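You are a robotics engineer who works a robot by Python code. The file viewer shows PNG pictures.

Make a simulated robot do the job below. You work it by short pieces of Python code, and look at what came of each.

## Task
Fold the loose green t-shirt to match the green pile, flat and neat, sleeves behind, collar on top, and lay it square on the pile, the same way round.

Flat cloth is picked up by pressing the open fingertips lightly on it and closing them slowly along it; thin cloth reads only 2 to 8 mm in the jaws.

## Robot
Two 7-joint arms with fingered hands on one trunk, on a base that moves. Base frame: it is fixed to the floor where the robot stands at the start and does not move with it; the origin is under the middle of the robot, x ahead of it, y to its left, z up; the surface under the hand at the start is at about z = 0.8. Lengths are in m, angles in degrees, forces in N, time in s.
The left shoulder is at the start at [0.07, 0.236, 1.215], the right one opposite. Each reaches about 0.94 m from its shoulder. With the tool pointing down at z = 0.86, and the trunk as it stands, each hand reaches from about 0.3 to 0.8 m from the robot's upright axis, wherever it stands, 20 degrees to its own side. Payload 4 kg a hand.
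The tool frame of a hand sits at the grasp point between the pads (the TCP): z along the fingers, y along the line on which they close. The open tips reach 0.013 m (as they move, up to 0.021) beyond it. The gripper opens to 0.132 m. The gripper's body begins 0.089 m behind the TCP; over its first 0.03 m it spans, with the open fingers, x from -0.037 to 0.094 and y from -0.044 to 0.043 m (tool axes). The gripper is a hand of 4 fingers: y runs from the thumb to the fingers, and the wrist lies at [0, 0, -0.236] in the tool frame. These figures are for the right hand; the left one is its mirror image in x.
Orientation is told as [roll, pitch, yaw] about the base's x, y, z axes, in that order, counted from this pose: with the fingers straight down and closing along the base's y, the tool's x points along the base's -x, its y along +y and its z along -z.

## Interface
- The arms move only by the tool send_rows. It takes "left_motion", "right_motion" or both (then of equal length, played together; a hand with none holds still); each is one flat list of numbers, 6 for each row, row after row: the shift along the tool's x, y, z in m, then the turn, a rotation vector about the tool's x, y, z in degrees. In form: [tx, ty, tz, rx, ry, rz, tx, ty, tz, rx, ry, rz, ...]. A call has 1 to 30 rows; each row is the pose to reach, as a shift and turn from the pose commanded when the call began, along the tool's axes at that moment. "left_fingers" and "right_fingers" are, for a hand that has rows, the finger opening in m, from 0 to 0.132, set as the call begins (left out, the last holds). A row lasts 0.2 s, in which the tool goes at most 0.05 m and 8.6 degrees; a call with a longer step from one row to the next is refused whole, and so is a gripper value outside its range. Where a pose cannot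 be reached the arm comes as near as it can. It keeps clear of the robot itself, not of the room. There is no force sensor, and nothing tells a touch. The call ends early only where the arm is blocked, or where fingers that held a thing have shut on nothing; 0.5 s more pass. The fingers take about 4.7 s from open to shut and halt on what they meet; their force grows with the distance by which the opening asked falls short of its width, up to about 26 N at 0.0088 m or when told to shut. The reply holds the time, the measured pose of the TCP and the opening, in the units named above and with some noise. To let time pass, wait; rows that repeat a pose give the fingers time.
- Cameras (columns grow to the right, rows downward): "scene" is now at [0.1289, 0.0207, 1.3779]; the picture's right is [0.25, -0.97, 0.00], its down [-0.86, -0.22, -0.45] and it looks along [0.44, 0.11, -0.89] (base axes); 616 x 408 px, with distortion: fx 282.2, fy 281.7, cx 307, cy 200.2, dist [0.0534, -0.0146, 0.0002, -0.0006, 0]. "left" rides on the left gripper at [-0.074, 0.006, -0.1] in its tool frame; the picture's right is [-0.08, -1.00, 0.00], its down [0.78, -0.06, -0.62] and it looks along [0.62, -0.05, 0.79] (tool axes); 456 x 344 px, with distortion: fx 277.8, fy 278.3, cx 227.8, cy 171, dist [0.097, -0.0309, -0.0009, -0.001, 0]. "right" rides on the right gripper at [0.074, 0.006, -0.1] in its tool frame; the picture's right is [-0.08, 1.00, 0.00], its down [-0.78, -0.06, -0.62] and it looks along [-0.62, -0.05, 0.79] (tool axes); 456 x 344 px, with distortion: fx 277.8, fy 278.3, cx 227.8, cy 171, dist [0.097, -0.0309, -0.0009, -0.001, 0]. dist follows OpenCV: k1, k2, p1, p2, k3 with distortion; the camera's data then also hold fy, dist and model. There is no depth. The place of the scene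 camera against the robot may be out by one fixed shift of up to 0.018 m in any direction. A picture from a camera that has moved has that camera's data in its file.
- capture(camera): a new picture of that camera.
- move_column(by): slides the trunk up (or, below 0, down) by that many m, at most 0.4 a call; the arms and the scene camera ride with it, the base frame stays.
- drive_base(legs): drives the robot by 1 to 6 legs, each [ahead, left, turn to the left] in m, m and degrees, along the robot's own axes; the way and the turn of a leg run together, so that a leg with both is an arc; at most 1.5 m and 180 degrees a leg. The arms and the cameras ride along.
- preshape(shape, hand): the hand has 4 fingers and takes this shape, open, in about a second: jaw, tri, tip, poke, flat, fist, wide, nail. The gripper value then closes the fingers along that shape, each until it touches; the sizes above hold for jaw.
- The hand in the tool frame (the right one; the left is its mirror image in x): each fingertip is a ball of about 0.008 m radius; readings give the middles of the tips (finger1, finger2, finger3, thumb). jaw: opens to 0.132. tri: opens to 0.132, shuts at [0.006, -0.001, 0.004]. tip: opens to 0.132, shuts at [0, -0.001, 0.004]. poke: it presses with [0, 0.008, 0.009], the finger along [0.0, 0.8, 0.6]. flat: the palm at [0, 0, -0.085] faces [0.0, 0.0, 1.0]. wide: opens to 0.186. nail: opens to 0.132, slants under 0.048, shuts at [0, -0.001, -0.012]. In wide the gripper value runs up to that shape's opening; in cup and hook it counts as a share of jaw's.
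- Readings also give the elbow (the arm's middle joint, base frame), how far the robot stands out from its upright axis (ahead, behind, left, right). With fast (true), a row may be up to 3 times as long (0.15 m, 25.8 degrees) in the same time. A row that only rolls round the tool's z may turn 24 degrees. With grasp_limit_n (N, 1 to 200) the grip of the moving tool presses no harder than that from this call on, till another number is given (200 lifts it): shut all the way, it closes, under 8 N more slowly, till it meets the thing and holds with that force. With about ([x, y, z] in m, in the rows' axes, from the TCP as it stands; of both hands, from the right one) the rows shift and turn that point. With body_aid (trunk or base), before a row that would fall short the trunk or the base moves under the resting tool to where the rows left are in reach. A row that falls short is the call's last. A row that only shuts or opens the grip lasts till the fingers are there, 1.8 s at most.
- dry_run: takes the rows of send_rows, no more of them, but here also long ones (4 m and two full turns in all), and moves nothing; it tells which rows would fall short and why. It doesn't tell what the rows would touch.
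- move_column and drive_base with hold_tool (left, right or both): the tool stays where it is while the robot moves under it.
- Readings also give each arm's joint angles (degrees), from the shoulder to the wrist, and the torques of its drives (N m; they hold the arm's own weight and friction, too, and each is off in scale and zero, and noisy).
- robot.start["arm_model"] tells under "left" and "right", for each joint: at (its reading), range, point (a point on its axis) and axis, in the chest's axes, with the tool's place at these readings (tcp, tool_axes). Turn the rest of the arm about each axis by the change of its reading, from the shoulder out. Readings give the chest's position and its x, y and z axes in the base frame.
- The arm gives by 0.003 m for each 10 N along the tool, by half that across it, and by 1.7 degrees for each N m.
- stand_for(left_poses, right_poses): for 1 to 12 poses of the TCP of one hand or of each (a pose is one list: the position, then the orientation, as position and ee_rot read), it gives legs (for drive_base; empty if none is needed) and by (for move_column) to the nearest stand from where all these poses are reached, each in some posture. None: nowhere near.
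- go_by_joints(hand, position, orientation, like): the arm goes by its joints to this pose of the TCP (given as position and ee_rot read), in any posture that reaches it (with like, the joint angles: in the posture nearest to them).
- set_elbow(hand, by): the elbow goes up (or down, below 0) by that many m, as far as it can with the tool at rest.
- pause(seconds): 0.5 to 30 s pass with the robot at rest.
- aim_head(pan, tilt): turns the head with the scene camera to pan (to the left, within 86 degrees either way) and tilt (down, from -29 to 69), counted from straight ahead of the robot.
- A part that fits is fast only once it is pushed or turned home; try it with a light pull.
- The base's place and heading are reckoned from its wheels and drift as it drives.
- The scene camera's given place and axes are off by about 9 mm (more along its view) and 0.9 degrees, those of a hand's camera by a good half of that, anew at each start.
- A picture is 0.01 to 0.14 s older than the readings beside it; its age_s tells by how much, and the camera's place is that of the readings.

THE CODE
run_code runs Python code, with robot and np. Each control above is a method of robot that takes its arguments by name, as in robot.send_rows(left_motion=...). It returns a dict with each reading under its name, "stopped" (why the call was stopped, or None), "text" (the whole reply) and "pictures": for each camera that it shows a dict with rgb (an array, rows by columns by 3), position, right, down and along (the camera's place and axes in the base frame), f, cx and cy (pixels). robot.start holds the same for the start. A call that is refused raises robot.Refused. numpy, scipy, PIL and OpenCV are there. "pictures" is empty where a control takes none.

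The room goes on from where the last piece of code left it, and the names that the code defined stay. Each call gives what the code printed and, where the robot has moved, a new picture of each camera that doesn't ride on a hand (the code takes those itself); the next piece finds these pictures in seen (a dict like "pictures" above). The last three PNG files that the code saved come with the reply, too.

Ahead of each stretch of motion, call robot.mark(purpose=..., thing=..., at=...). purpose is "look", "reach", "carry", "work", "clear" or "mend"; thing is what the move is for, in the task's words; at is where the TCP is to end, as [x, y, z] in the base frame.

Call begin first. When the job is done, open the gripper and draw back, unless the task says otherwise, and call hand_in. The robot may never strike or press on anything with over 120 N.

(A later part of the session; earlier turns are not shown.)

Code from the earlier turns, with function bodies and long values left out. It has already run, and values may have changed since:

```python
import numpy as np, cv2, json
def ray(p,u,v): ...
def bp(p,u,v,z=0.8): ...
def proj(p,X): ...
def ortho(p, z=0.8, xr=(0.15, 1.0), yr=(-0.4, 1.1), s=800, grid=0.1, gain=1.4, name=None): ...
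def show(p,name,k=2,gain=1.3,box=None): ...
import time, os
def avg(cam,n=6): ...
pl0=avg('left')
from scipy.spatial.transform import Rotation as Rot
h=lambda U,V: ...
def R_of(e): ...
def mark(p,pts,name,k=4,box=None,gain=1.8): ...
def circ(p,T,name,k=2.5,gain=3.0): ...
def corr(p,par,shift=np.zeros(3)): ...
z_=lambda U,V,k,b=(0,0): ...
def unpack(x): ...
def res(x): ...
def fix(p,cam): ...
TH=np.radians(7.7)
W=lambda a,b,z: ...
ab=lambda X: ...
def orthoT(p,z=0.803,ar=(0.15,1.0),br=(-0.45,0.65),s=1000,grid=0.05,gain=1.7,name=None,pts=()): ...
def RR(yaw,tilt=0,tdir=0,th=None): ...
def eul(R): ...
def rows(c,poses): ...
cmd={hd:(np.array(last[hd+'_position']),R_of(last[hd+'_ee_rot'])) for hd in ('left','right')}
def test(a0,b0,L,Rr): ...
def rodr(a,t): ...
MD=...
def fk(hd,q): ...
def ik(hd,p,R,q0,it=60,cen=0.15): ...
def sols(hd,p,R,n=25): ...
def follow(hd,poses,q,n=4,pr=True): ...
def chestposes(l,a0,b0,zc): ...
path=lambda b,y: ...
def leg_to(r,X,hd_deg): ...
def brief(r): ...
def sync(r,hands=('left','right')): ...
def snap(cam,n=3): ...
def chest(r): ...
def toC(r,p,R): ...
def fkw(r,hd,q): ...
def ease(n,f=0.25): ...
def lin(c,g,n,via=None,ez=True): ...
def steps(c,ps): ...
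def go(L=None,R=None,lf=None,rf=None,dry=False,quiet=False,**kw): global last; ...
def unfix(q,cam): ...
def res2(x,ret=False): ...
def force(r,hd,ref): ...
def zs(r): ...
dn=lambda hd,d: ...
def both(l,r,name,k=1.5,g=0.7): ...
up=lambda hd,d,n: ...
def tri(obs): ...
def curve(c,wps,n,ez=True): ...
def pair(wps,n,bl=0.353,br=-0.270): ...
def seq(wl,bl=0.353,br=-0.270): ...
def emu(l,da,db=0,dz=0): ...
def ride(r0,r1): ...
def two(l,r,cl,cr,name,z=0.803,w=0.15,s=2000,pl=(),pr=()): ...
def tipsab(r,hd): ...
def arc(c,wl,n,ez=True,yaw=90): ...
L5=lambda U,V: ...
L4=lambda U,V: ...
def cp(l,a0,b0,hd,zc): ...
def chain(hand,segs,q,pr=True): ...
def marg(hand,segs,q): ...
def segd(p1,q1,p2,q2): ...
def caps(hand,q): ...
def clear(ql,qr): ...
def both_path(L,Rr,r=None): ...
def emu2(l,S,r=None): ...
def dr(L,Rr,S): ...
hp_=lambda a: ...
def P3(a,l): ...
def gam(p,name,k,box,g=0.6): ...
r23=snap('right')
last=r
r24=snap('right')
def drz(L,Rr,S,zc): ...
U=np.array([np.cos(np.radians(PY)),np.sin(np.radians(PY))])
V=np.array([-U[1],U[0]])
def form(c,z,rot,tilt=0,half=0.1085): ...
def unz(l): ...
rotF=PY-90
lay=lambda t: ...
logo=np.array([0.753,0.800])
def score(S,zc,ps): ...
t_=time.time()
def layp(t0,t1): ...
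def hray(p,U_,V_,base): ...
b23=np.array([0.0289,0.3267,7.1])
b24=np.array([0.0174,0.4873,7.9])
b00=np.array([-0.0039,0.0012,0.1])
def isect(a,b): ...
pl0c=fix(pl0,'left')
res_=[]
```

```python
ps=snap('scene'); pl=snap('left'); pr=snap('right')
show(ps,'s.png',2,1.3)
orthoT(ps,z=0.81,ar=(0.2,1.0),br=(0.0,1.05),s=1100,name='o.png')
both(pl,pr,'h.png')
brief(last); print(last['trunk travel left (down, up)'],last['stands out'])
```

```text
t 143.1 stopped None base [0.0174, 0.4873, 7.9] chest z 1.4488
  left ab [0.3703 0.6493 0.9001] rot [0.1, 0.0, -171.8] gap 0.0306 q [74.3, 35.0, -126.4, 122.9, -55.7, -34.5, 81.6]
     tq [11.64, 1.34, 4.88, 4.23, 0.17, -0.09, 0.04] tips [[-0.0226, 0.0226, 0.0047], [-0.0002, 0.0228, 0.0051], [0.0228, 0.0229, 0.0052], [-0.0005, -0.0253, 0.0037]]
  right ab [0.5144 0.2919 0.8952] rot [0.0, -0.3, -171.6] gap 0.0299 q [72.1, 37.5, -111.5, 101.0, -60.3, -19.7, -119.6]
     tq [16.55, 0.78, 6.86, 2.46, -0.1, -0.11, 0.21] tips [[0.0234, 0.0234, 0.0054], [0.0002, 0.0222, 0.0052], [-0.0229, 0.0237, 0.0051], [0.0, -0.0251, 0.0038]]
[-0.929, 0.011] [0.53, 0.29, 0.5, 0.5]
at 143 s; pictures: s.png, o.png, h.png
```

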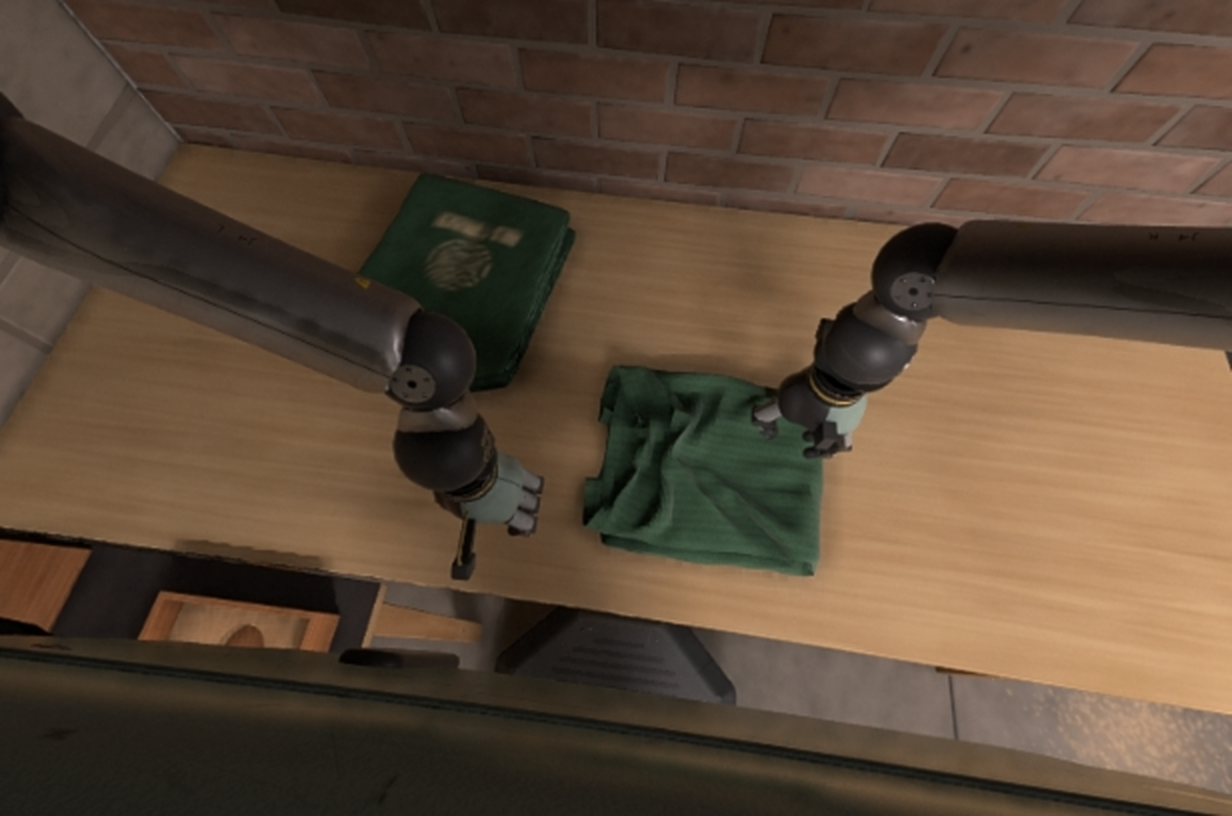

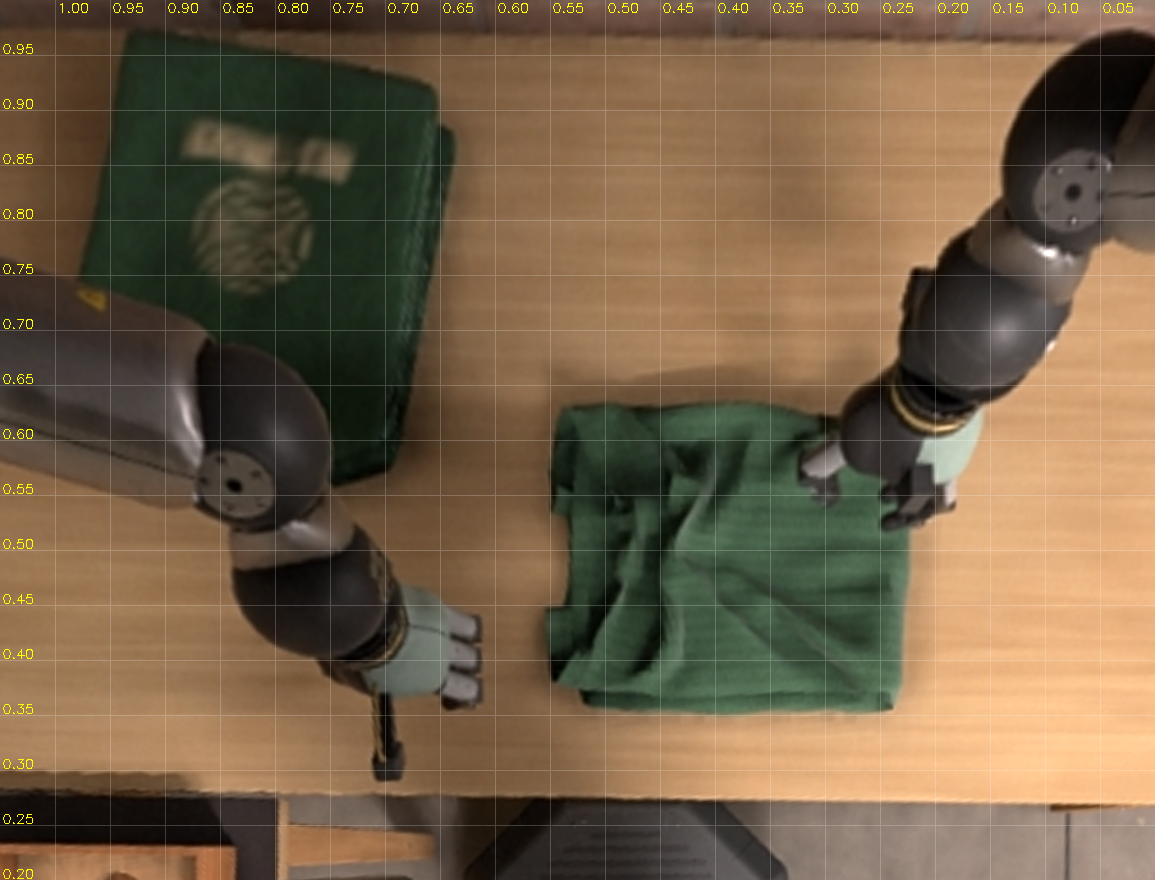

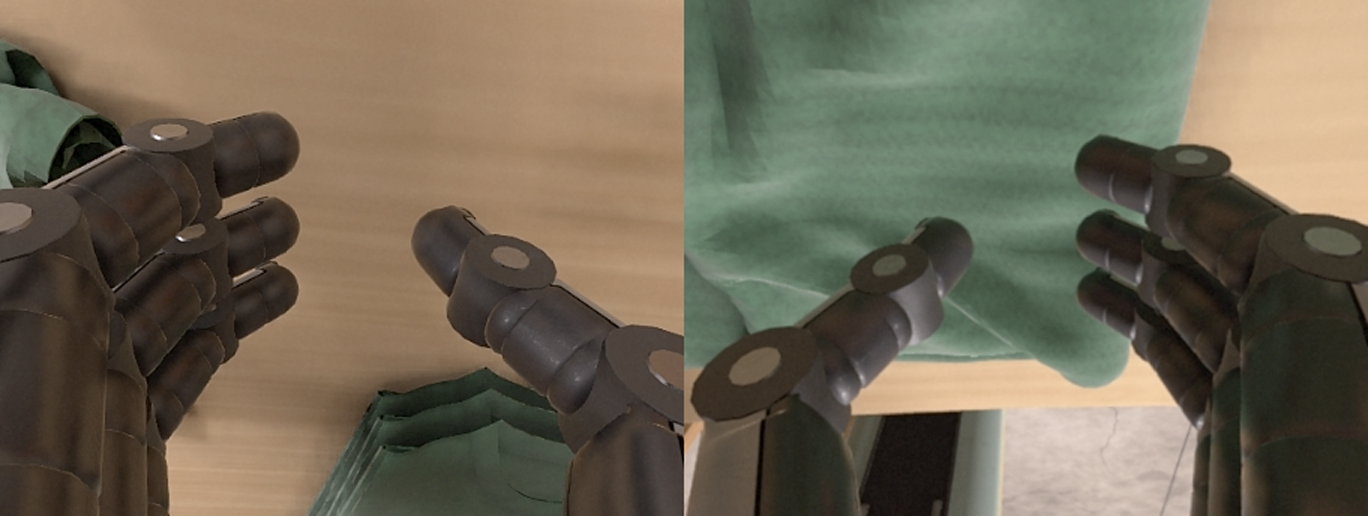

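```python
S1=(0.085,0.36,0)
seq=[form((0.4875,0.25),0.86,0),form((0.4875,0.25),0.812,0),form((0.4875,0.33),1.05,0),form((0.4875,0.42),1.25,0),form((0.49,0.45),1.25,-50),form((0.48,0.5),1.25,rotF)]
L,Rr=unz(seq)
for zc in (1.28,1.32,1.36,1.449): print(zc,drz(L,Rr,S1,zc))
```

```text
1.28 every row is in reach
1.32 every row is in reach
1.36 every row is in reach
1.449 left hand would fall short: row 5 (row 5: joint 4, 5 at its end (1 is at the shoulder); short by 0.079 m and 33.0 degrees; another posture of the arm reaches the last pose)
at 143 s; pictures: scene
```

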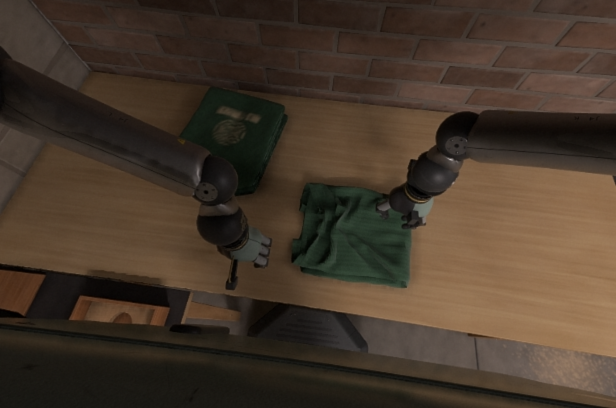

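```python
robot.mark(purpose='reach',thing='folded green t-shirt, corners of its bottom fold',at=list(W(0.4875,0.25,0.87)))
r0=last
leg=leg_to(last,W(0.085,0.36,0),7.7); print(leg)
r=robot.drive_base(legs=[leg]); ride(r0,r); last=r; brief(r)
r=robot.move_column(by=-0.15,hold_tool='both'); last=r; brief(r); print(r['text'][:300])
zs(r)
```

```text
[0.0022549790227561904, -0.12057893414109237, -0.2000000000000003]
t 144.9 stopped None base [0.0423, 0.3639, 7.9] chest z 1.4491
  left ab [0.3731 0.5226 0.9005] rot [0.0, 0.0, -172.0] gap 0.0306 q [74.3, 35.0, -126.3, 122.9, -55.8, -34.5, 81.6]
     tq [11.14, 1.31, 4.58, 3.97, -0.13, -0.04, 0.09] tips [[-0.0226, 0.0226, 0.0047], [-0.0002, 0.0228, 0.0051], [0.0228, 0.0229, 0.0052], [-0.0005, -0.0253, 0.0037]]
  right ab [0.516  0.1645 0.8946] rot [-0.1, -0.3, -171.7] gap 0.0299 q [72.1, 37.6, -111.5, 101.0, -60.3, -19.7, -119.6]
     tq [16.56, 1.08, 7.16, 3.38, 0.21, 0.05, 0.11] tips [[0.0234, 0.0234, 0.0054], [0.0002, 0.0222, 0.0052], [-0.0229, 0.0237, 0.0051], [0.0, -0.0251, 0.0038]]
t 147.6 stopped None base [0.0422, 0.3642, 7.9] chest z 1.3006
  left ab [0.3734 0.5241 0.9016] rot [-0.1, 0.1, -171.9] gap 0.0306 q [94.1, 36.8, -117.9, 143.9, -71.8, -18.5, 103.6]
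     tq [11.14, 0.06, 4.86, 2.02, 0.13, -0.09, 0.01] tips [[-0.0226, 0.0226, 0.0047], [-0.0002, 0.0228, 0.0051], [0.0228, 0.0229, 0.0052], [-0.0005, -0.0253, 0.0037]]
  right ab [0.5167 0.1663 0.8962] rot [-0.1, -0.3, -171.8] gap 0.0299 q [87.0, 43.1, -103.7, 118.1, -77.0, -9.2, -106.2]
     tq [15.79, -0.23, 7.11, 1.67, 0.13, -0.1, 0.0] tips [[0.0234, 0.0234, 0.0054], [0.0002, 0.0222, 0.0052], [-0.0229, 0.0237, 0.0051], [0.0, -0.0251, 0.0038]]
time_s: 147.6
left_position: [0.2998, 0.5694, 0.9016]
left_ee_rot: [-0.1, 0.1, -171.9]
left_finger_gap: 0.0306
left_shape: jaw
left_fingertips: [[-0.0226, 0.0226, 0.0047], [-0.0002, 0.0228, 0.0051], [0.0228, 0.0229, 0.0052], [-0.0005, -0.0253, 0.0037]]
left_joint angles: [94.1, 36.8, -117.9, 143.9, 
  left cmd z 0.9001 err [-4.5 -0.1  1.5] gap 0.0306 tips y [ 0.0226  0.0228  0.0229 -0.0253] z [0.0047 0.0051 0.0052 0.0037] tq [11.14, 0.06, 4.86, 2.02]
  right cmd z 0.8951 err [-5.6 -0.4  1.1] gap 0.0299 tips y [ 0.0234  0.0222  0.0237 -0.0251] z [0.0054 0.0052 0.0051 0.0038] tq [15.79, -0.23, 7.11, 1.67]
at 148 s; pictures: scene
```

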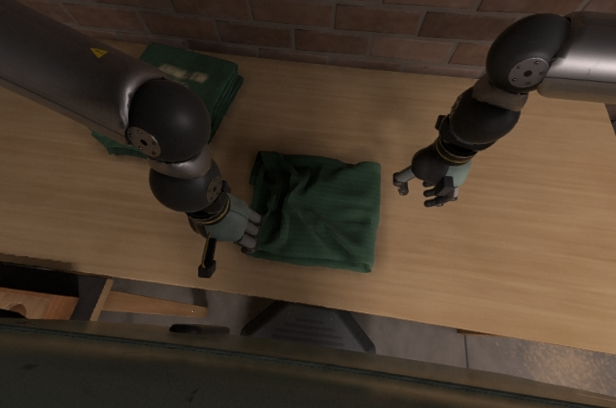

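```python
sync(last)
ps=snap('scene'); pl=snap('left'); pr=snap('right')
orthoT(ps,z=0.808,ar=(0.28,0.72),br=(0.12,0.65),s=2000,grid=0.02,name='o.png')
both(pl,pr,'h.png')
orthoT(pr,z=0.808,ar=(0.28,0.72),br=(0.12,0.65),s=2000,grid=0.02,name='o2.png')
```

```text
at 148 s; pictures: o.png, h.png, o2.png
```

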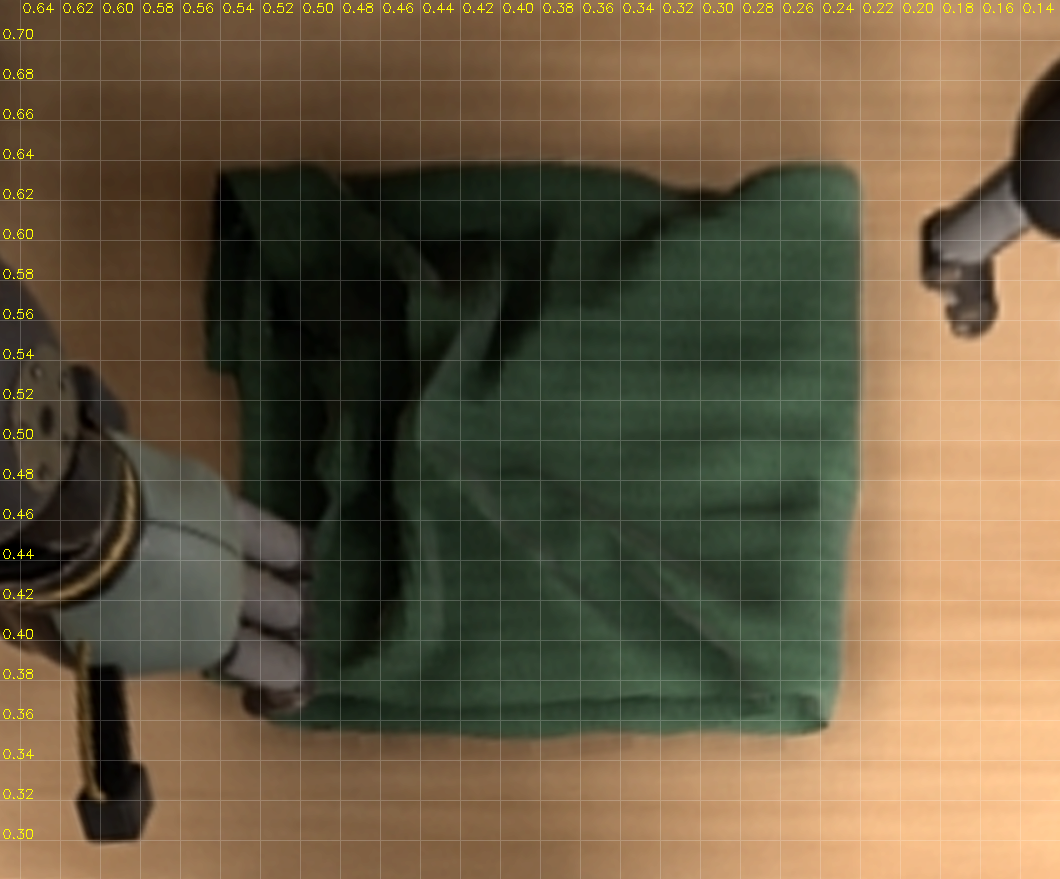

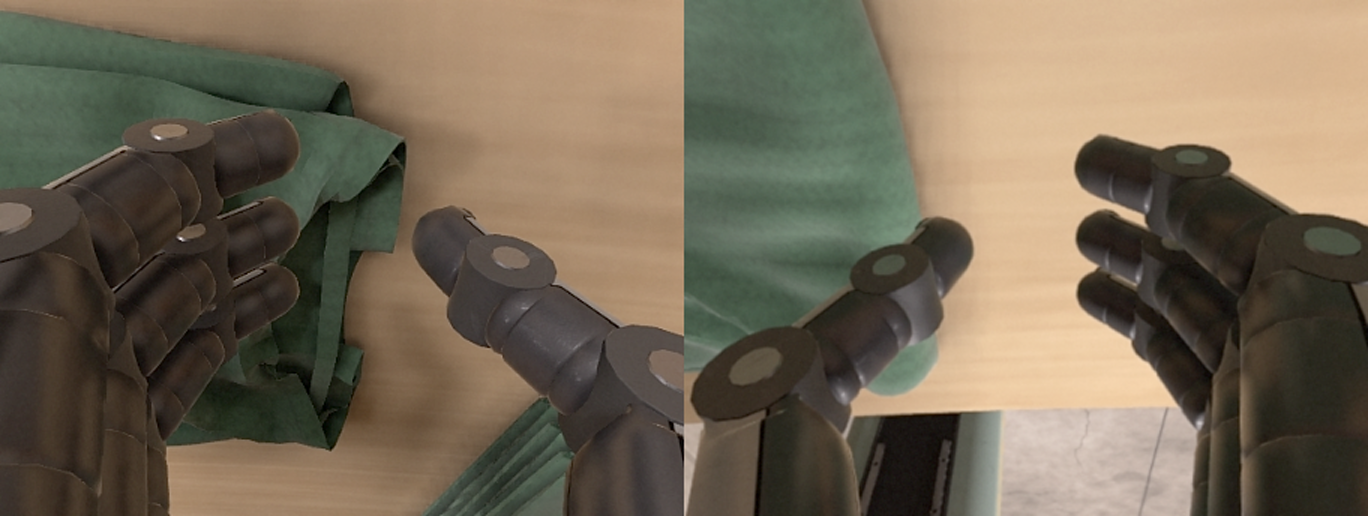

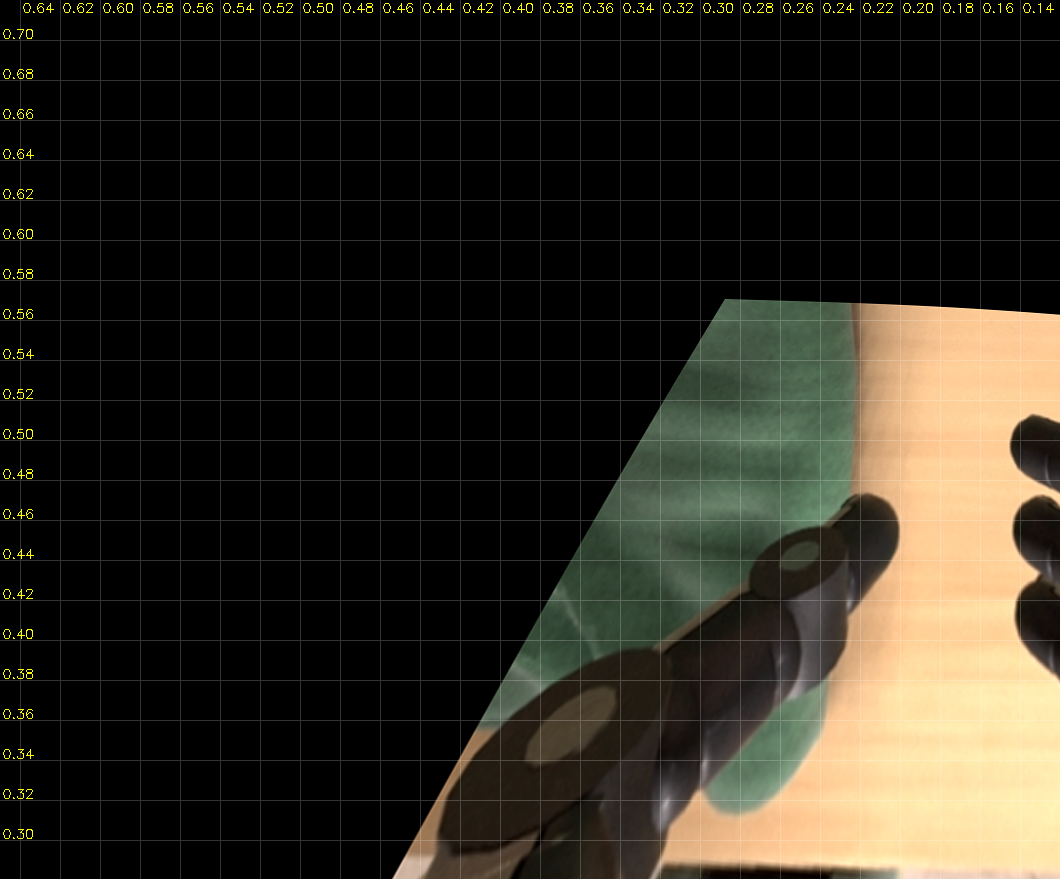

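```python
Rg=RR(180,2.5,90)
gl=(W(0.385,0.246,0.865),Rg); gr=(W(0.598,0.232,0.865),Rg)
L=lin(cmd['left'],gl,10,via=W(0.375,0.33,0.91)); Rr=lin(cmd['right'],gr,10,via=W(0.58,0.2,0.90))
d=go(L,Rr,dry=True); print(both_path(L,Rr))
```

```text
[(np.float64(0.03979277571287277), np.float64(0.2831174382714535)), (np.float64(0.014755578184142304), np.float64(0.28733480214884716))]
every row is in reach

([np.float64(0.274), np.float64(0.239), np.float64(0.205), np.float64(0.178), np.float64(0.158), np.float64(0.142), np.float64(0.132), np.float64(0.124), np.float64(0.116), np.float64(0.112)], array([  90.,  -15., -113.,  103.,  -69.,   -4.,  117.]), array([  90.,   27., -112.,   96.,  -66.,   -2., -112.]))
at 148 s; pictures: scene
```

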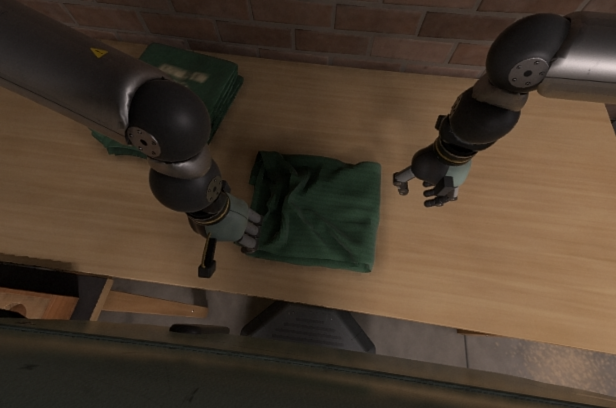

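```python
robot.mark(purpose='reach',thing='folded green t-shirt, corners of its bottom fold',at=list(W(0.4915,0.24,0.812)))
r=go(L,Rr,lf=0.04,rf=0.04); zs(r)
ps=snap('scene'); pl=snap('left'); pr=snap('right')
both(pl,pr,'h.png')
two(pl,pr,(0.42,0.26),(0.56,0.26),'o2.png',z=0.812,w=0.12,s=2500,pl=tipsab(r,'left'),pr=tipsab(r,'right'))
```

```text
t 150.7 stopped None base [0.0422, 0.3642, 7.9] chest z 1.2972
  left ab [0.3846 0.2467 0.8639] rot [-2.2, -0.1, -172.2] gap 0.0393 q [90.6, -15.1, -112.7, 103.8, -69.5, -3.8, 117.9]
     tq [12.64, 0.99, 7.83, 0.71, -0.19, -0.08, 0.12] tips [[-0.0231, 0.028, 0.0054], [-0.0004, 0.0278, 0.0048], [0.0232, 0.0281, 0.0043], [-0.0005, -0.0293, 0.0045]]
  right ab [0.5979 0.2313 0.8637] rot [-2.2, 0.1, -172.3] gap 0.0407 q [89.1, 28.0, -110.5, 97.3, -67.2, -2.9, -111.2]
     tq [19.71, -0.24, 8.18, 0.34, 0.1, -0.02, 0.15] tips [[0.0228, 0.0273, 0.0051], [0.0004, 0.0274, 0.0049], [-0.0226, 0.0284, 0.0054], [0.0004, -0.0292, 0.0031]]
  left cmd z 0.865 err [-0.4  0.7 -1.1] gap 0.0393 tips y [ 0.028   0.0278  0.0281 -0.0293] z [0.0054 0.0048 0.0043 0.0045] tq [12.64, 0.99, 7.83, 0.71]
  right cmd z 0.865 err [-0.1 -0.7 -1.3] gap 0.0407 tips y [ 0.0273  0.0274  0.0284 -0.0292] z [0.0051 0.0049 0.0054 0.0031] tq [19.71, -0.24, 8.18, 0.34]
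at 151 s; pictures: scene, h.png, o2.png
```

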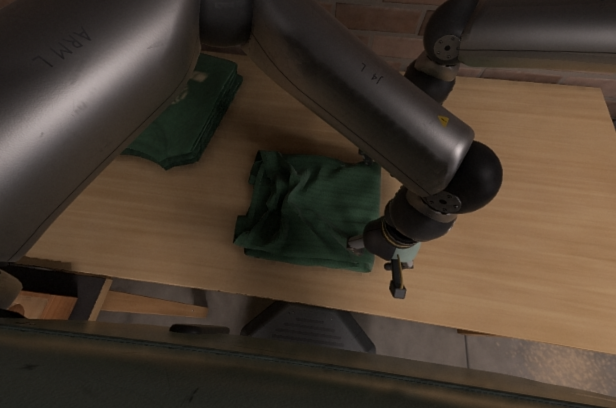

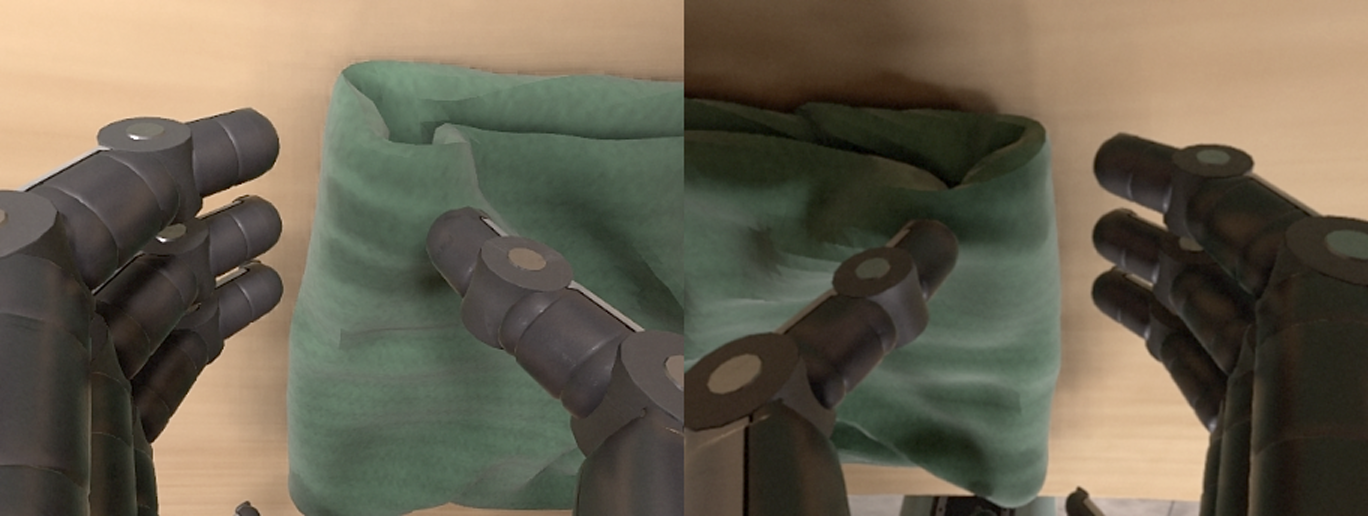

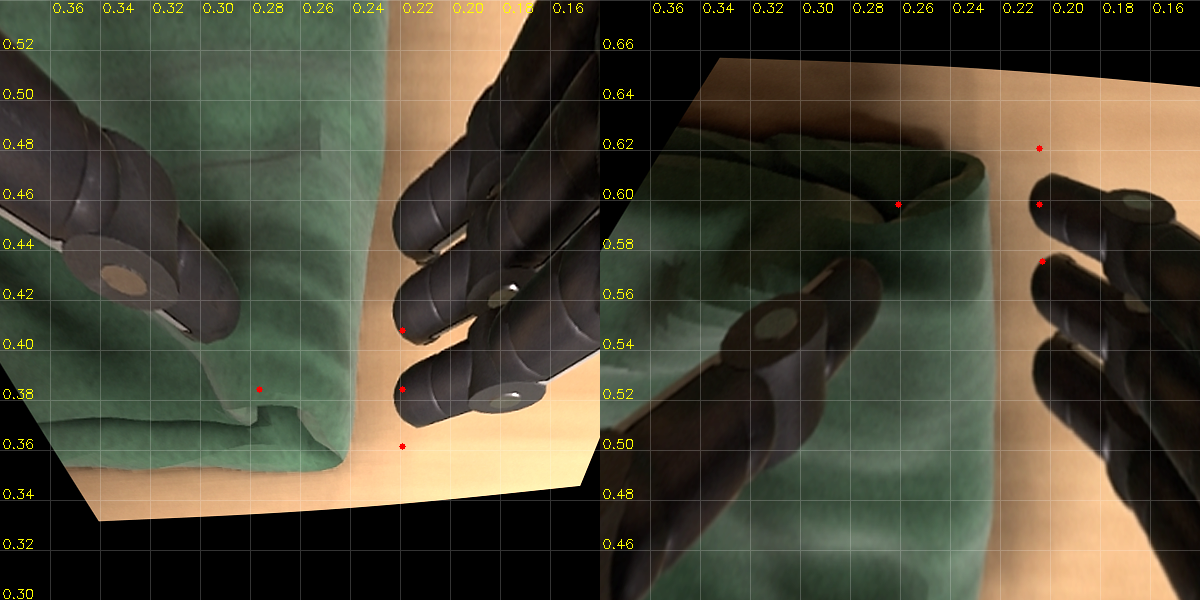

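```python
gl=(W(0.386,0.246,0.8125),Rg); gr=(W(0.589,0.232,0.8115),Rg)
L=lin(cmd['left'],gl,5); Rr=lin(cmd['right'],gr,5)
r=go(L,Rr,quiet=True); zs(r)
pl=snap('left'); pr=snap('right')
both(pl,pr,'h.png')
```

```text
left cmd z 0.8125 err [0.1 1.1 3.7] gap 0.0403 tips y [ 0.028   0.0278  0.0281 -0.0294] z [0.0054 0.0048 0.0043 0.0021] tq [9.23, -0.97, 4.84, 1.05]
  right cmd z 0.8115 err [0.6 0.6 2.6] gap 0.0409 tips y [ 0.0273  0.0274  0.0284 -0.0292] z [0.0051 0.0049 0.0054 0.0031] tq [14.59, -0.27, 4.22, 1.89]
at 152 s; pictures: scene, h.png
```

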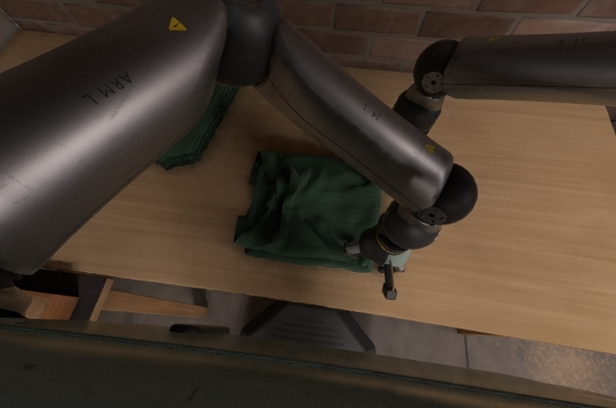

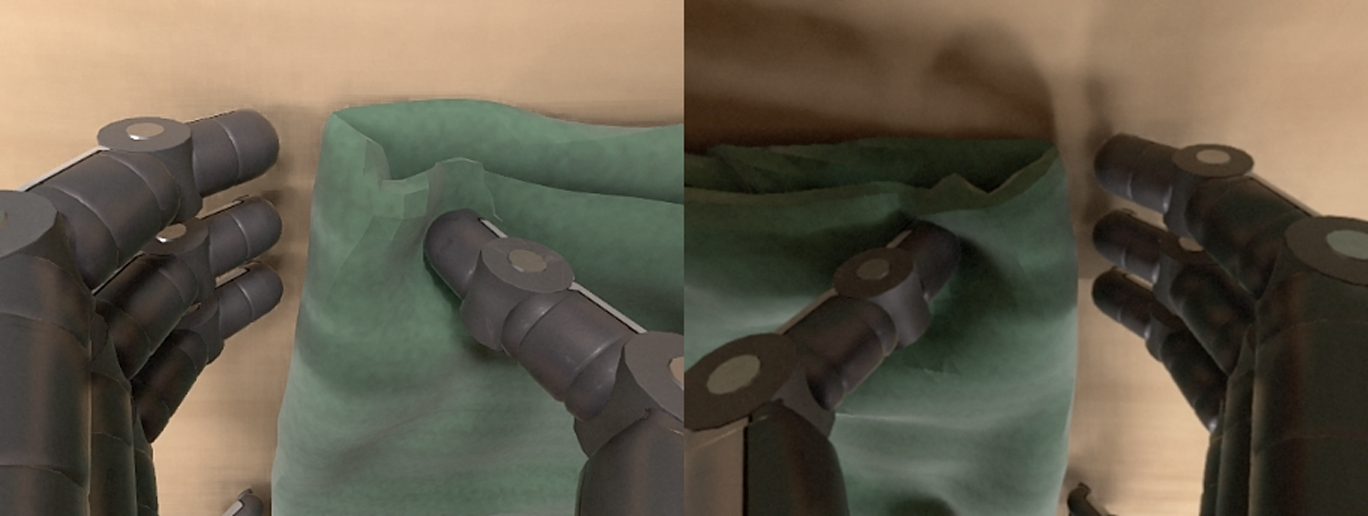

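```python
robot.mark(purpose='reach',thing='folded green t-shirt, pinch its bottom fold',at=list(W(0.4875,0.255,0.812)))
gl=(W(0.386,0.262,0.8135),Rg); gr=(W(0.589,0.248,0.8120),Rg)
L=lin(cmd['left'],gl,7,ez=False)+[gl]*3; Rr=lin(cmd['right'],gr,7,ez=False)+[gr]*3
r=go(L,Rr,lf=0.0,rf=0.0,quiet=True); zs(r)
pl=snap('left'); pr=snap('right')
both(pl,pr,'h.png')
```

```text
left cmd z 0.8135 err [-0.7  0.   2.6] gap 0.0094 tips y [-0.0041  0.0041 -0.0009 -0.0193] z [0.0015 0.0052 0.0035 0.0009] tq [10.39, 0.2, 5.24, 1.09]
  right cmd z 0.812 err [ 0.1 -1.4  3.8] gap 0.0055 tips y [ 0.0027  0.0075  0.0056 -0.0204] z [0.0064 0.0054 0.0072 0.0029] tq [15.0, -2.3, 5.77, 0.67]
at 156 s; pictures: scene, h.png
```

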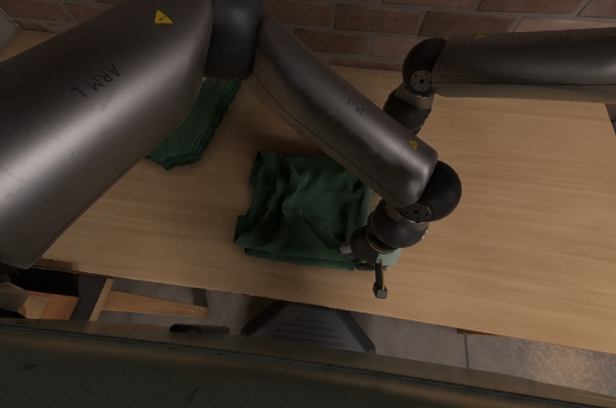

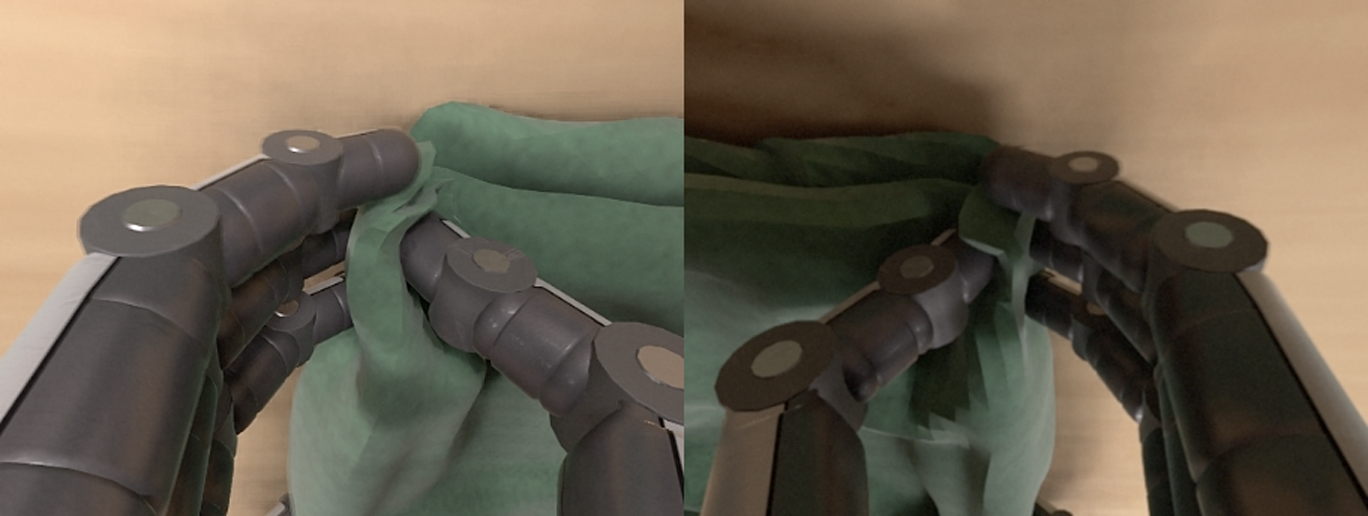

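```python
robot.mark(purpose='carry',thing='folded green t-shirt',at=list(W(0.4875,0.40,1.25)))
gl=(W(0.384,0.272,0.94),RR(180)); gr=(W(0.591,0.262,0.94),RR(180))
L=lin(cmd['left'],gl,8); Rr=lin(cmd['right'],gr,8)
r=go(L,Rr,quiet=True); zs(r)
pl=snap('left'); pr=snap('right'); ps=snap('scene')
both(pl,pr,'h.png'); show(ps,'s.png',3,1.6,box=(180,90,480,330))
```

```text
left cmd z 0.94 err [ 0.2  0.6 -0.8] gap 0.0051 tips y [-0.0104  0.0065 -0.0013 -0.0172] z [-0.0006  0.007   0.0024  0.0006] tq [12.02, 1.62, 7.68, -0.26]
  right cmd z 0.94 err [-0.5 -0.4 -1.8] gap 0.0035 tips y [-0.0111  0.0088  0.0011 -0.0137] z [-0.0013  0.0078  0.0047  0.0002] tq [19.51, -0.94, 7.94, -0.74]
at 158 s; pictures: scene, h.png, s.png
```

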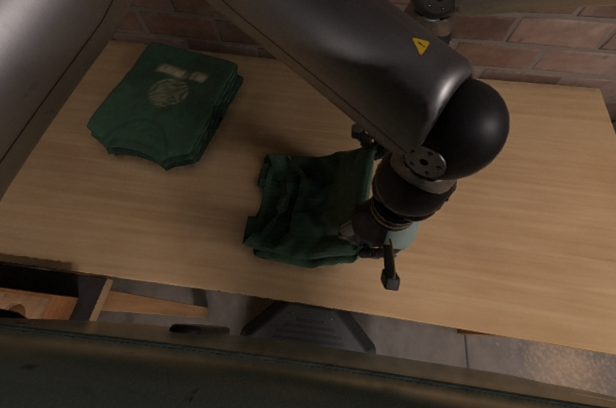

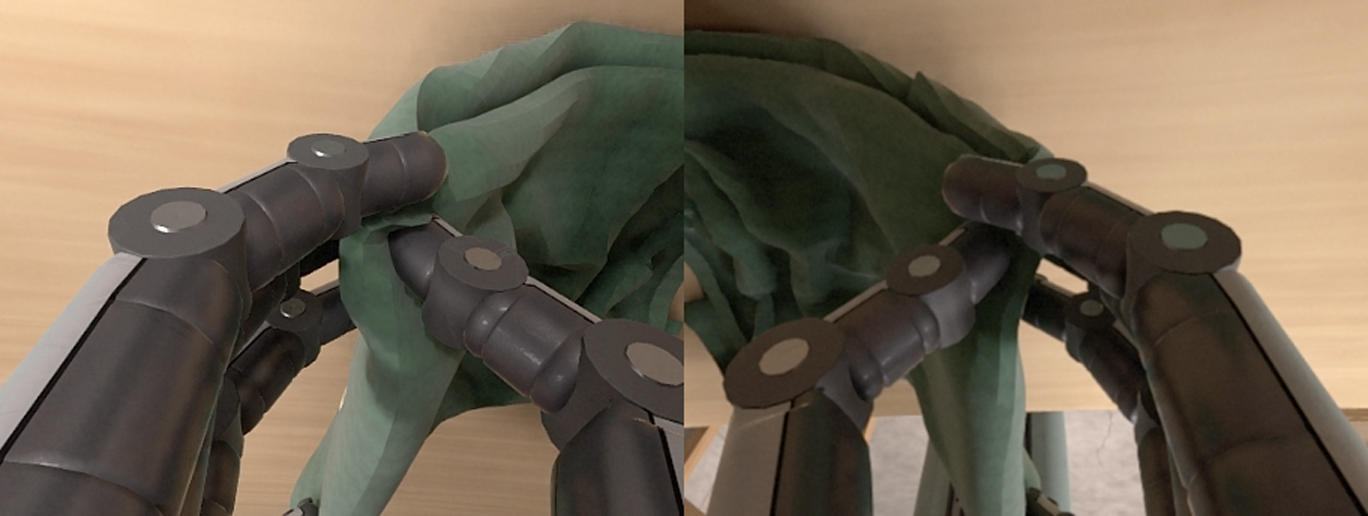

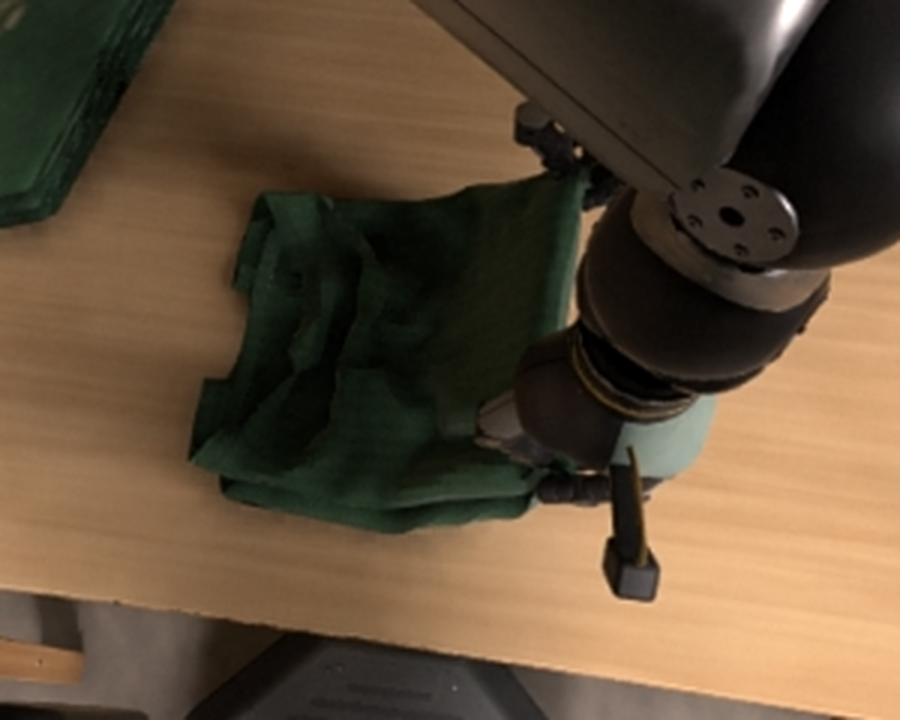

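```python
HF=0.1035
w=[form((0.4875,0.32),1.07,0,half=HF),form((0.4875,0.41),1.235,0,half=HF)]
Lw,Rw=unz(w)
L=curve(cmd['left'],Lw,16); Rr=curve(cmd['right'],Rw,16)
go(L,Rr,dry=True); print(both_path(L,Rr))
u=ease(24)
w2=[form((0.4875-0.0075*x,0.41+0.09*x),1.235+0.015*min(1,3*x),rotF*x,half=HF) for x in u]
L2,R2=unz(w2)
print(steps(L[-1],L2),steps(Rr[-1],R2))
idx=[3,7,11,15]; idx2=[3,6,9,12,15,18,23]
go([L[i] for i in idx]+[L2[i] for i in idx2],[Rr[i] for i in idx]+[R2[i] for i in idx2],dry=True); print(both_path(L+L2,Rr+R2))
```

```text
[(np.float64(0.023860566360033916), np.float64(1.584517954791825e-15)), (np.float64(0.02405456239437158), np.float64(1.5844752703584496e-15))]
every row is in reach

([np.float64(0.103), np.float64(0.103), np.float64(0.103), np.float64(0.104), np.float64(0.104), np.float64(0.102), np.float64(0.097), np.float64(0.092), np.float64(0.086), np.float64(0.081), np.float64(0.075), np.float64(0.069), np.float64(0.062), np.float64(0.055), np.float64(0.05), np.float64(0.047)], array([144.,  26., -91., 132., -69.,  50., 115.]), array([ 140.,   -5., -118.,   80.,  -69.,   54.,  -98.]))
(np.float64(0.013021957411859915), np.float64(4.770967741935517)) (np.float64(0.009650226148294425), np.float64(4.770967741935517))
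[(np.float64(0.0948887213130065), np.float64(15.9032258064516)), (np.float64(0.09605325615993923), np.float64(15.9032258064516))]
every row is in reach

([np.float64(0.103), np.float64(0.103), np.float64(0.103), np.float64(0.104), np.float64(0.104), np.float64(0.102), np.float64(0.097), np.float64(0.092), np.float64(0.086), np.float64(0.081), np.float64(0.075), np.float64(0.069), np.float64(0.062), np.float64(0.055), np.float64(0.05), np.float64(0.047), np.float64(0.049), np.float64(0.052), np.float64(0.056), np.float64(0.06), np.float64(0.064), np.float64(0.066), np.float64(0.068), np.float64(0.071), np.float64(0.075), np.float64(0.079), np.float64(0.084), np.float64(0.09), np.float64(0.096), np.float64(0.102), np.float64(0.108), np.float64(0.11), np.float64(0.111), np.float64(0.111), np.float64(0.111), np.float64(0.11), np.float64(0.109), np.float64(0.107), np.float64(0.104), np.float64(0.102)], array([ 157.,   43., -125.,  120.,  -83.,   46.,  -34.]), array([ 145.,    7., -102.,  106.,  -67.,   51.,   22.]))
at 158 s; pictures: scene
```

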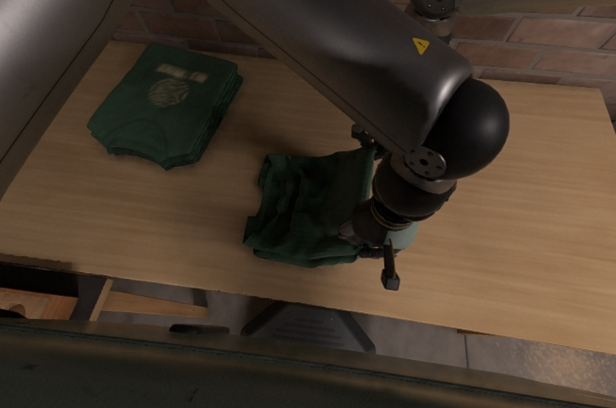

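```python
w=[form((0.4875,0.31),1.07,0,half=HF),form((0.4875,0.355),1.18,0,half=HF),form((0.4875,0.38),1.235,-6,half=HF)]
Lw,Rw=unz(w)
L=curve(cmd['left'],Lw,16); Rr=curve(cmd['right'],Rw,16)
print(min(both_path(L,Rr)[0]))
r=go(L,Rr,quiet=True); zs(r)
pl=snap('left'); pr=snap('right'); ps=snap('scene')
both(pl,pr,'h.png'); show(ps,'s.png',2,1.6)
```

```text
0.058
  left cmd z 1.235 err [ 0.2  1.9 -1. ] gap 0.0048 tips y [-0.0104  0.0065 -0.0038 -0.0172] z [-0.0006  0.007   0.0033  0.0006] tq [9.2, 1.25, 4.89, -5.16]
  right cmd z 1.235 err [-1.2  1.  -1.3] gap 0.0032 tips y [-0.0111  0.0109  0.0011 -0.0137] z [-0.0013  0.0064  0.0047  0.0002] tq [16.71, 4.94, 4.76, -5.72]
at 163 s; pictures: scene, h.png, s.png
```

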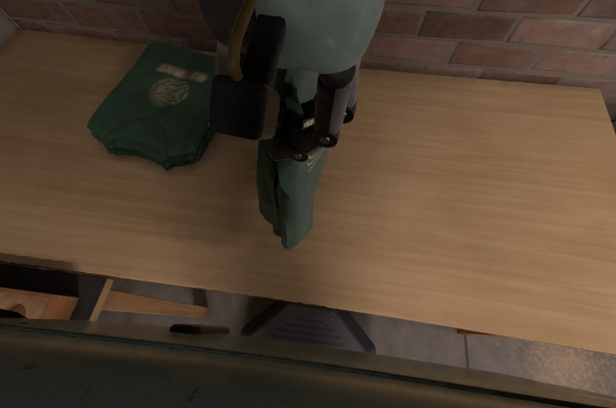

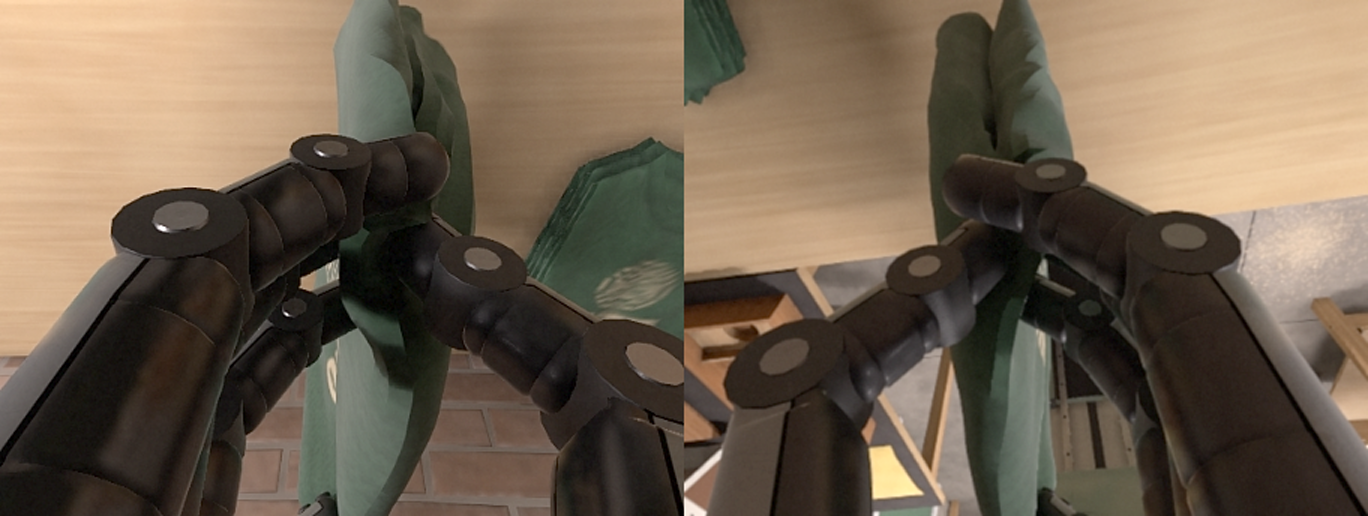

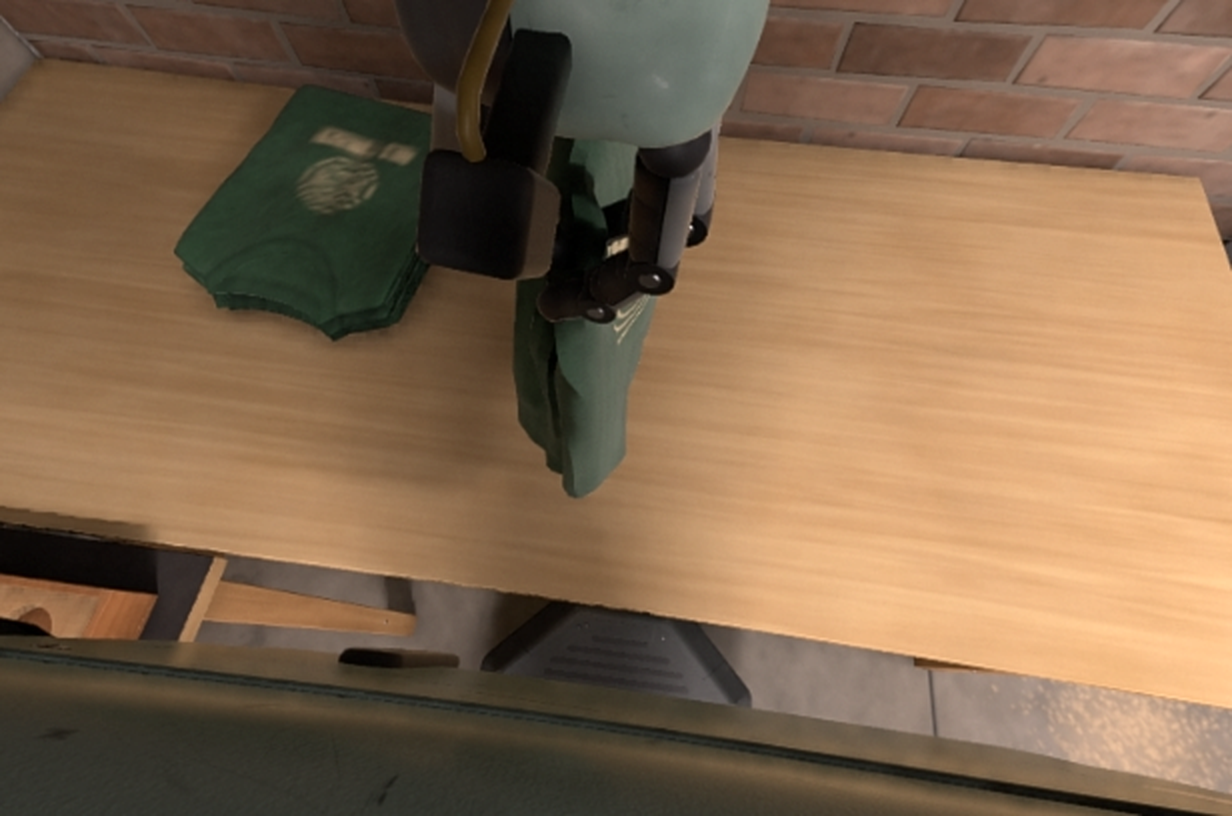

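```python
pts=[logo,logo-0.208*U,logo+0.154*U+0.138*V,logo+0.154*U-0.138*V]
orthoT(ps,z=0.855,ar=(0.48,1.0),br=(0.55,1.05),s=1800,grid=0.02,name='o.png',pts=pts,gain=2.2)
def rel(f,S):  # pose pair given for stand S, as it is to be taken from the present stand
    return emu2([f[0]],S)[0],emu2([f[1]],S)[0]
def lay(t0=0,t1=8,h=HF): return [form(logo-0.26*U,1.235,rotF,t0,h),form(logo-0.19*U,1.17,rotF,t0,h),form(logo-0.11*U,1.10,rotF,(2*t0+t1)/3,h),form(logo-0.03*U,1.03,rotF,(t0+t1)/2,h),form(logo+0.06*U,0.955,rotF,t1,h),form(logo+0.14*U,0.885,rotF,t1,h)]
pre=[form((0.4875,0.42),1.235,-40,half=HF),form((0.49,0.48),1.235,-80,half=HF)]
for S in [(0.24,0.49,20),(0.22,0.49,20),(0.17,0.48,15),(0.15,0.47,10)]:
    l=[rel(f,S) for f in lay()]
    Lx,Rx=unz(pre+l)
    a=dict(left_motion=rows(cmd['left'],Lx),right_motion=rows(cmd['right'],Rx))
    print(S,robot.dry_run(**a)['text'].split('left fingertips')[0][:600])
```

```text
(0.24, 0.49, 20) left hand would fall short: row 8 (row 8: joint 3 at its end (1 is at the shoulder); short by 0.008 m and 0.0 degrees; another posture of the arm reaches the last pose; with body_aid the robot looks for a place from which the rows are in reach)

(0.22, 0.49, 20) left hand would fall short: row 8 (row 8: joint 3 at its end (1 is at the shoulder); short by 0.031 m and 0.0 degrees; another posture of the arm reaches the last pose; with body_aid the robot looks for a place from which the rows are in reach)

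(0.17, 0.48, 15) left hand would fall short: row 8 (row 8: joint 3 at its end (1 is at the shoulder); short by 0.07 m and 0.0 degrees; no clear posture reaches the last pose from here; it does with the base 0.1 m ahead and 0.0 to the left; it does with the tool turned by [-8.0, -29.0, 0.0] degrees about the base axes; with body_aid the robot looks for a place from which the rows are in reach)
right hand would fall short: row 8 (row 8: joint 2, 3 at its end (1 is at the shoulder); short by 0.048 m and 0.0 degrees; another posture of the arm reaches the last pose; with body_aid the robot looks for a place from w
(0.15, 0.47, 10) left hand would fall short: row 3, 8 (row 3: joint 3, 5 at its end (1 is at the shoulder); short by 0.043 m and 6.0 degrees; no clear posture reaches the last pose from here; it does with the base 0.1 m ahead and 0.0 to the left; it does with the tool turned by [-6.0, -29.0, 0.0] degrees about the base axes; with body_aid the robot looks for a place from which the rows are in reach)
right hand would fall short: row 3, 4, 5, 6, 7, 8 (row 3: the arm would meet the robot's body; short by 0.036 m and 5.0 degrees; no clear posture reaches the last pose from here; it does with the base 0.071 m ahead
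at 163 s; pictures: scene, o.png
```

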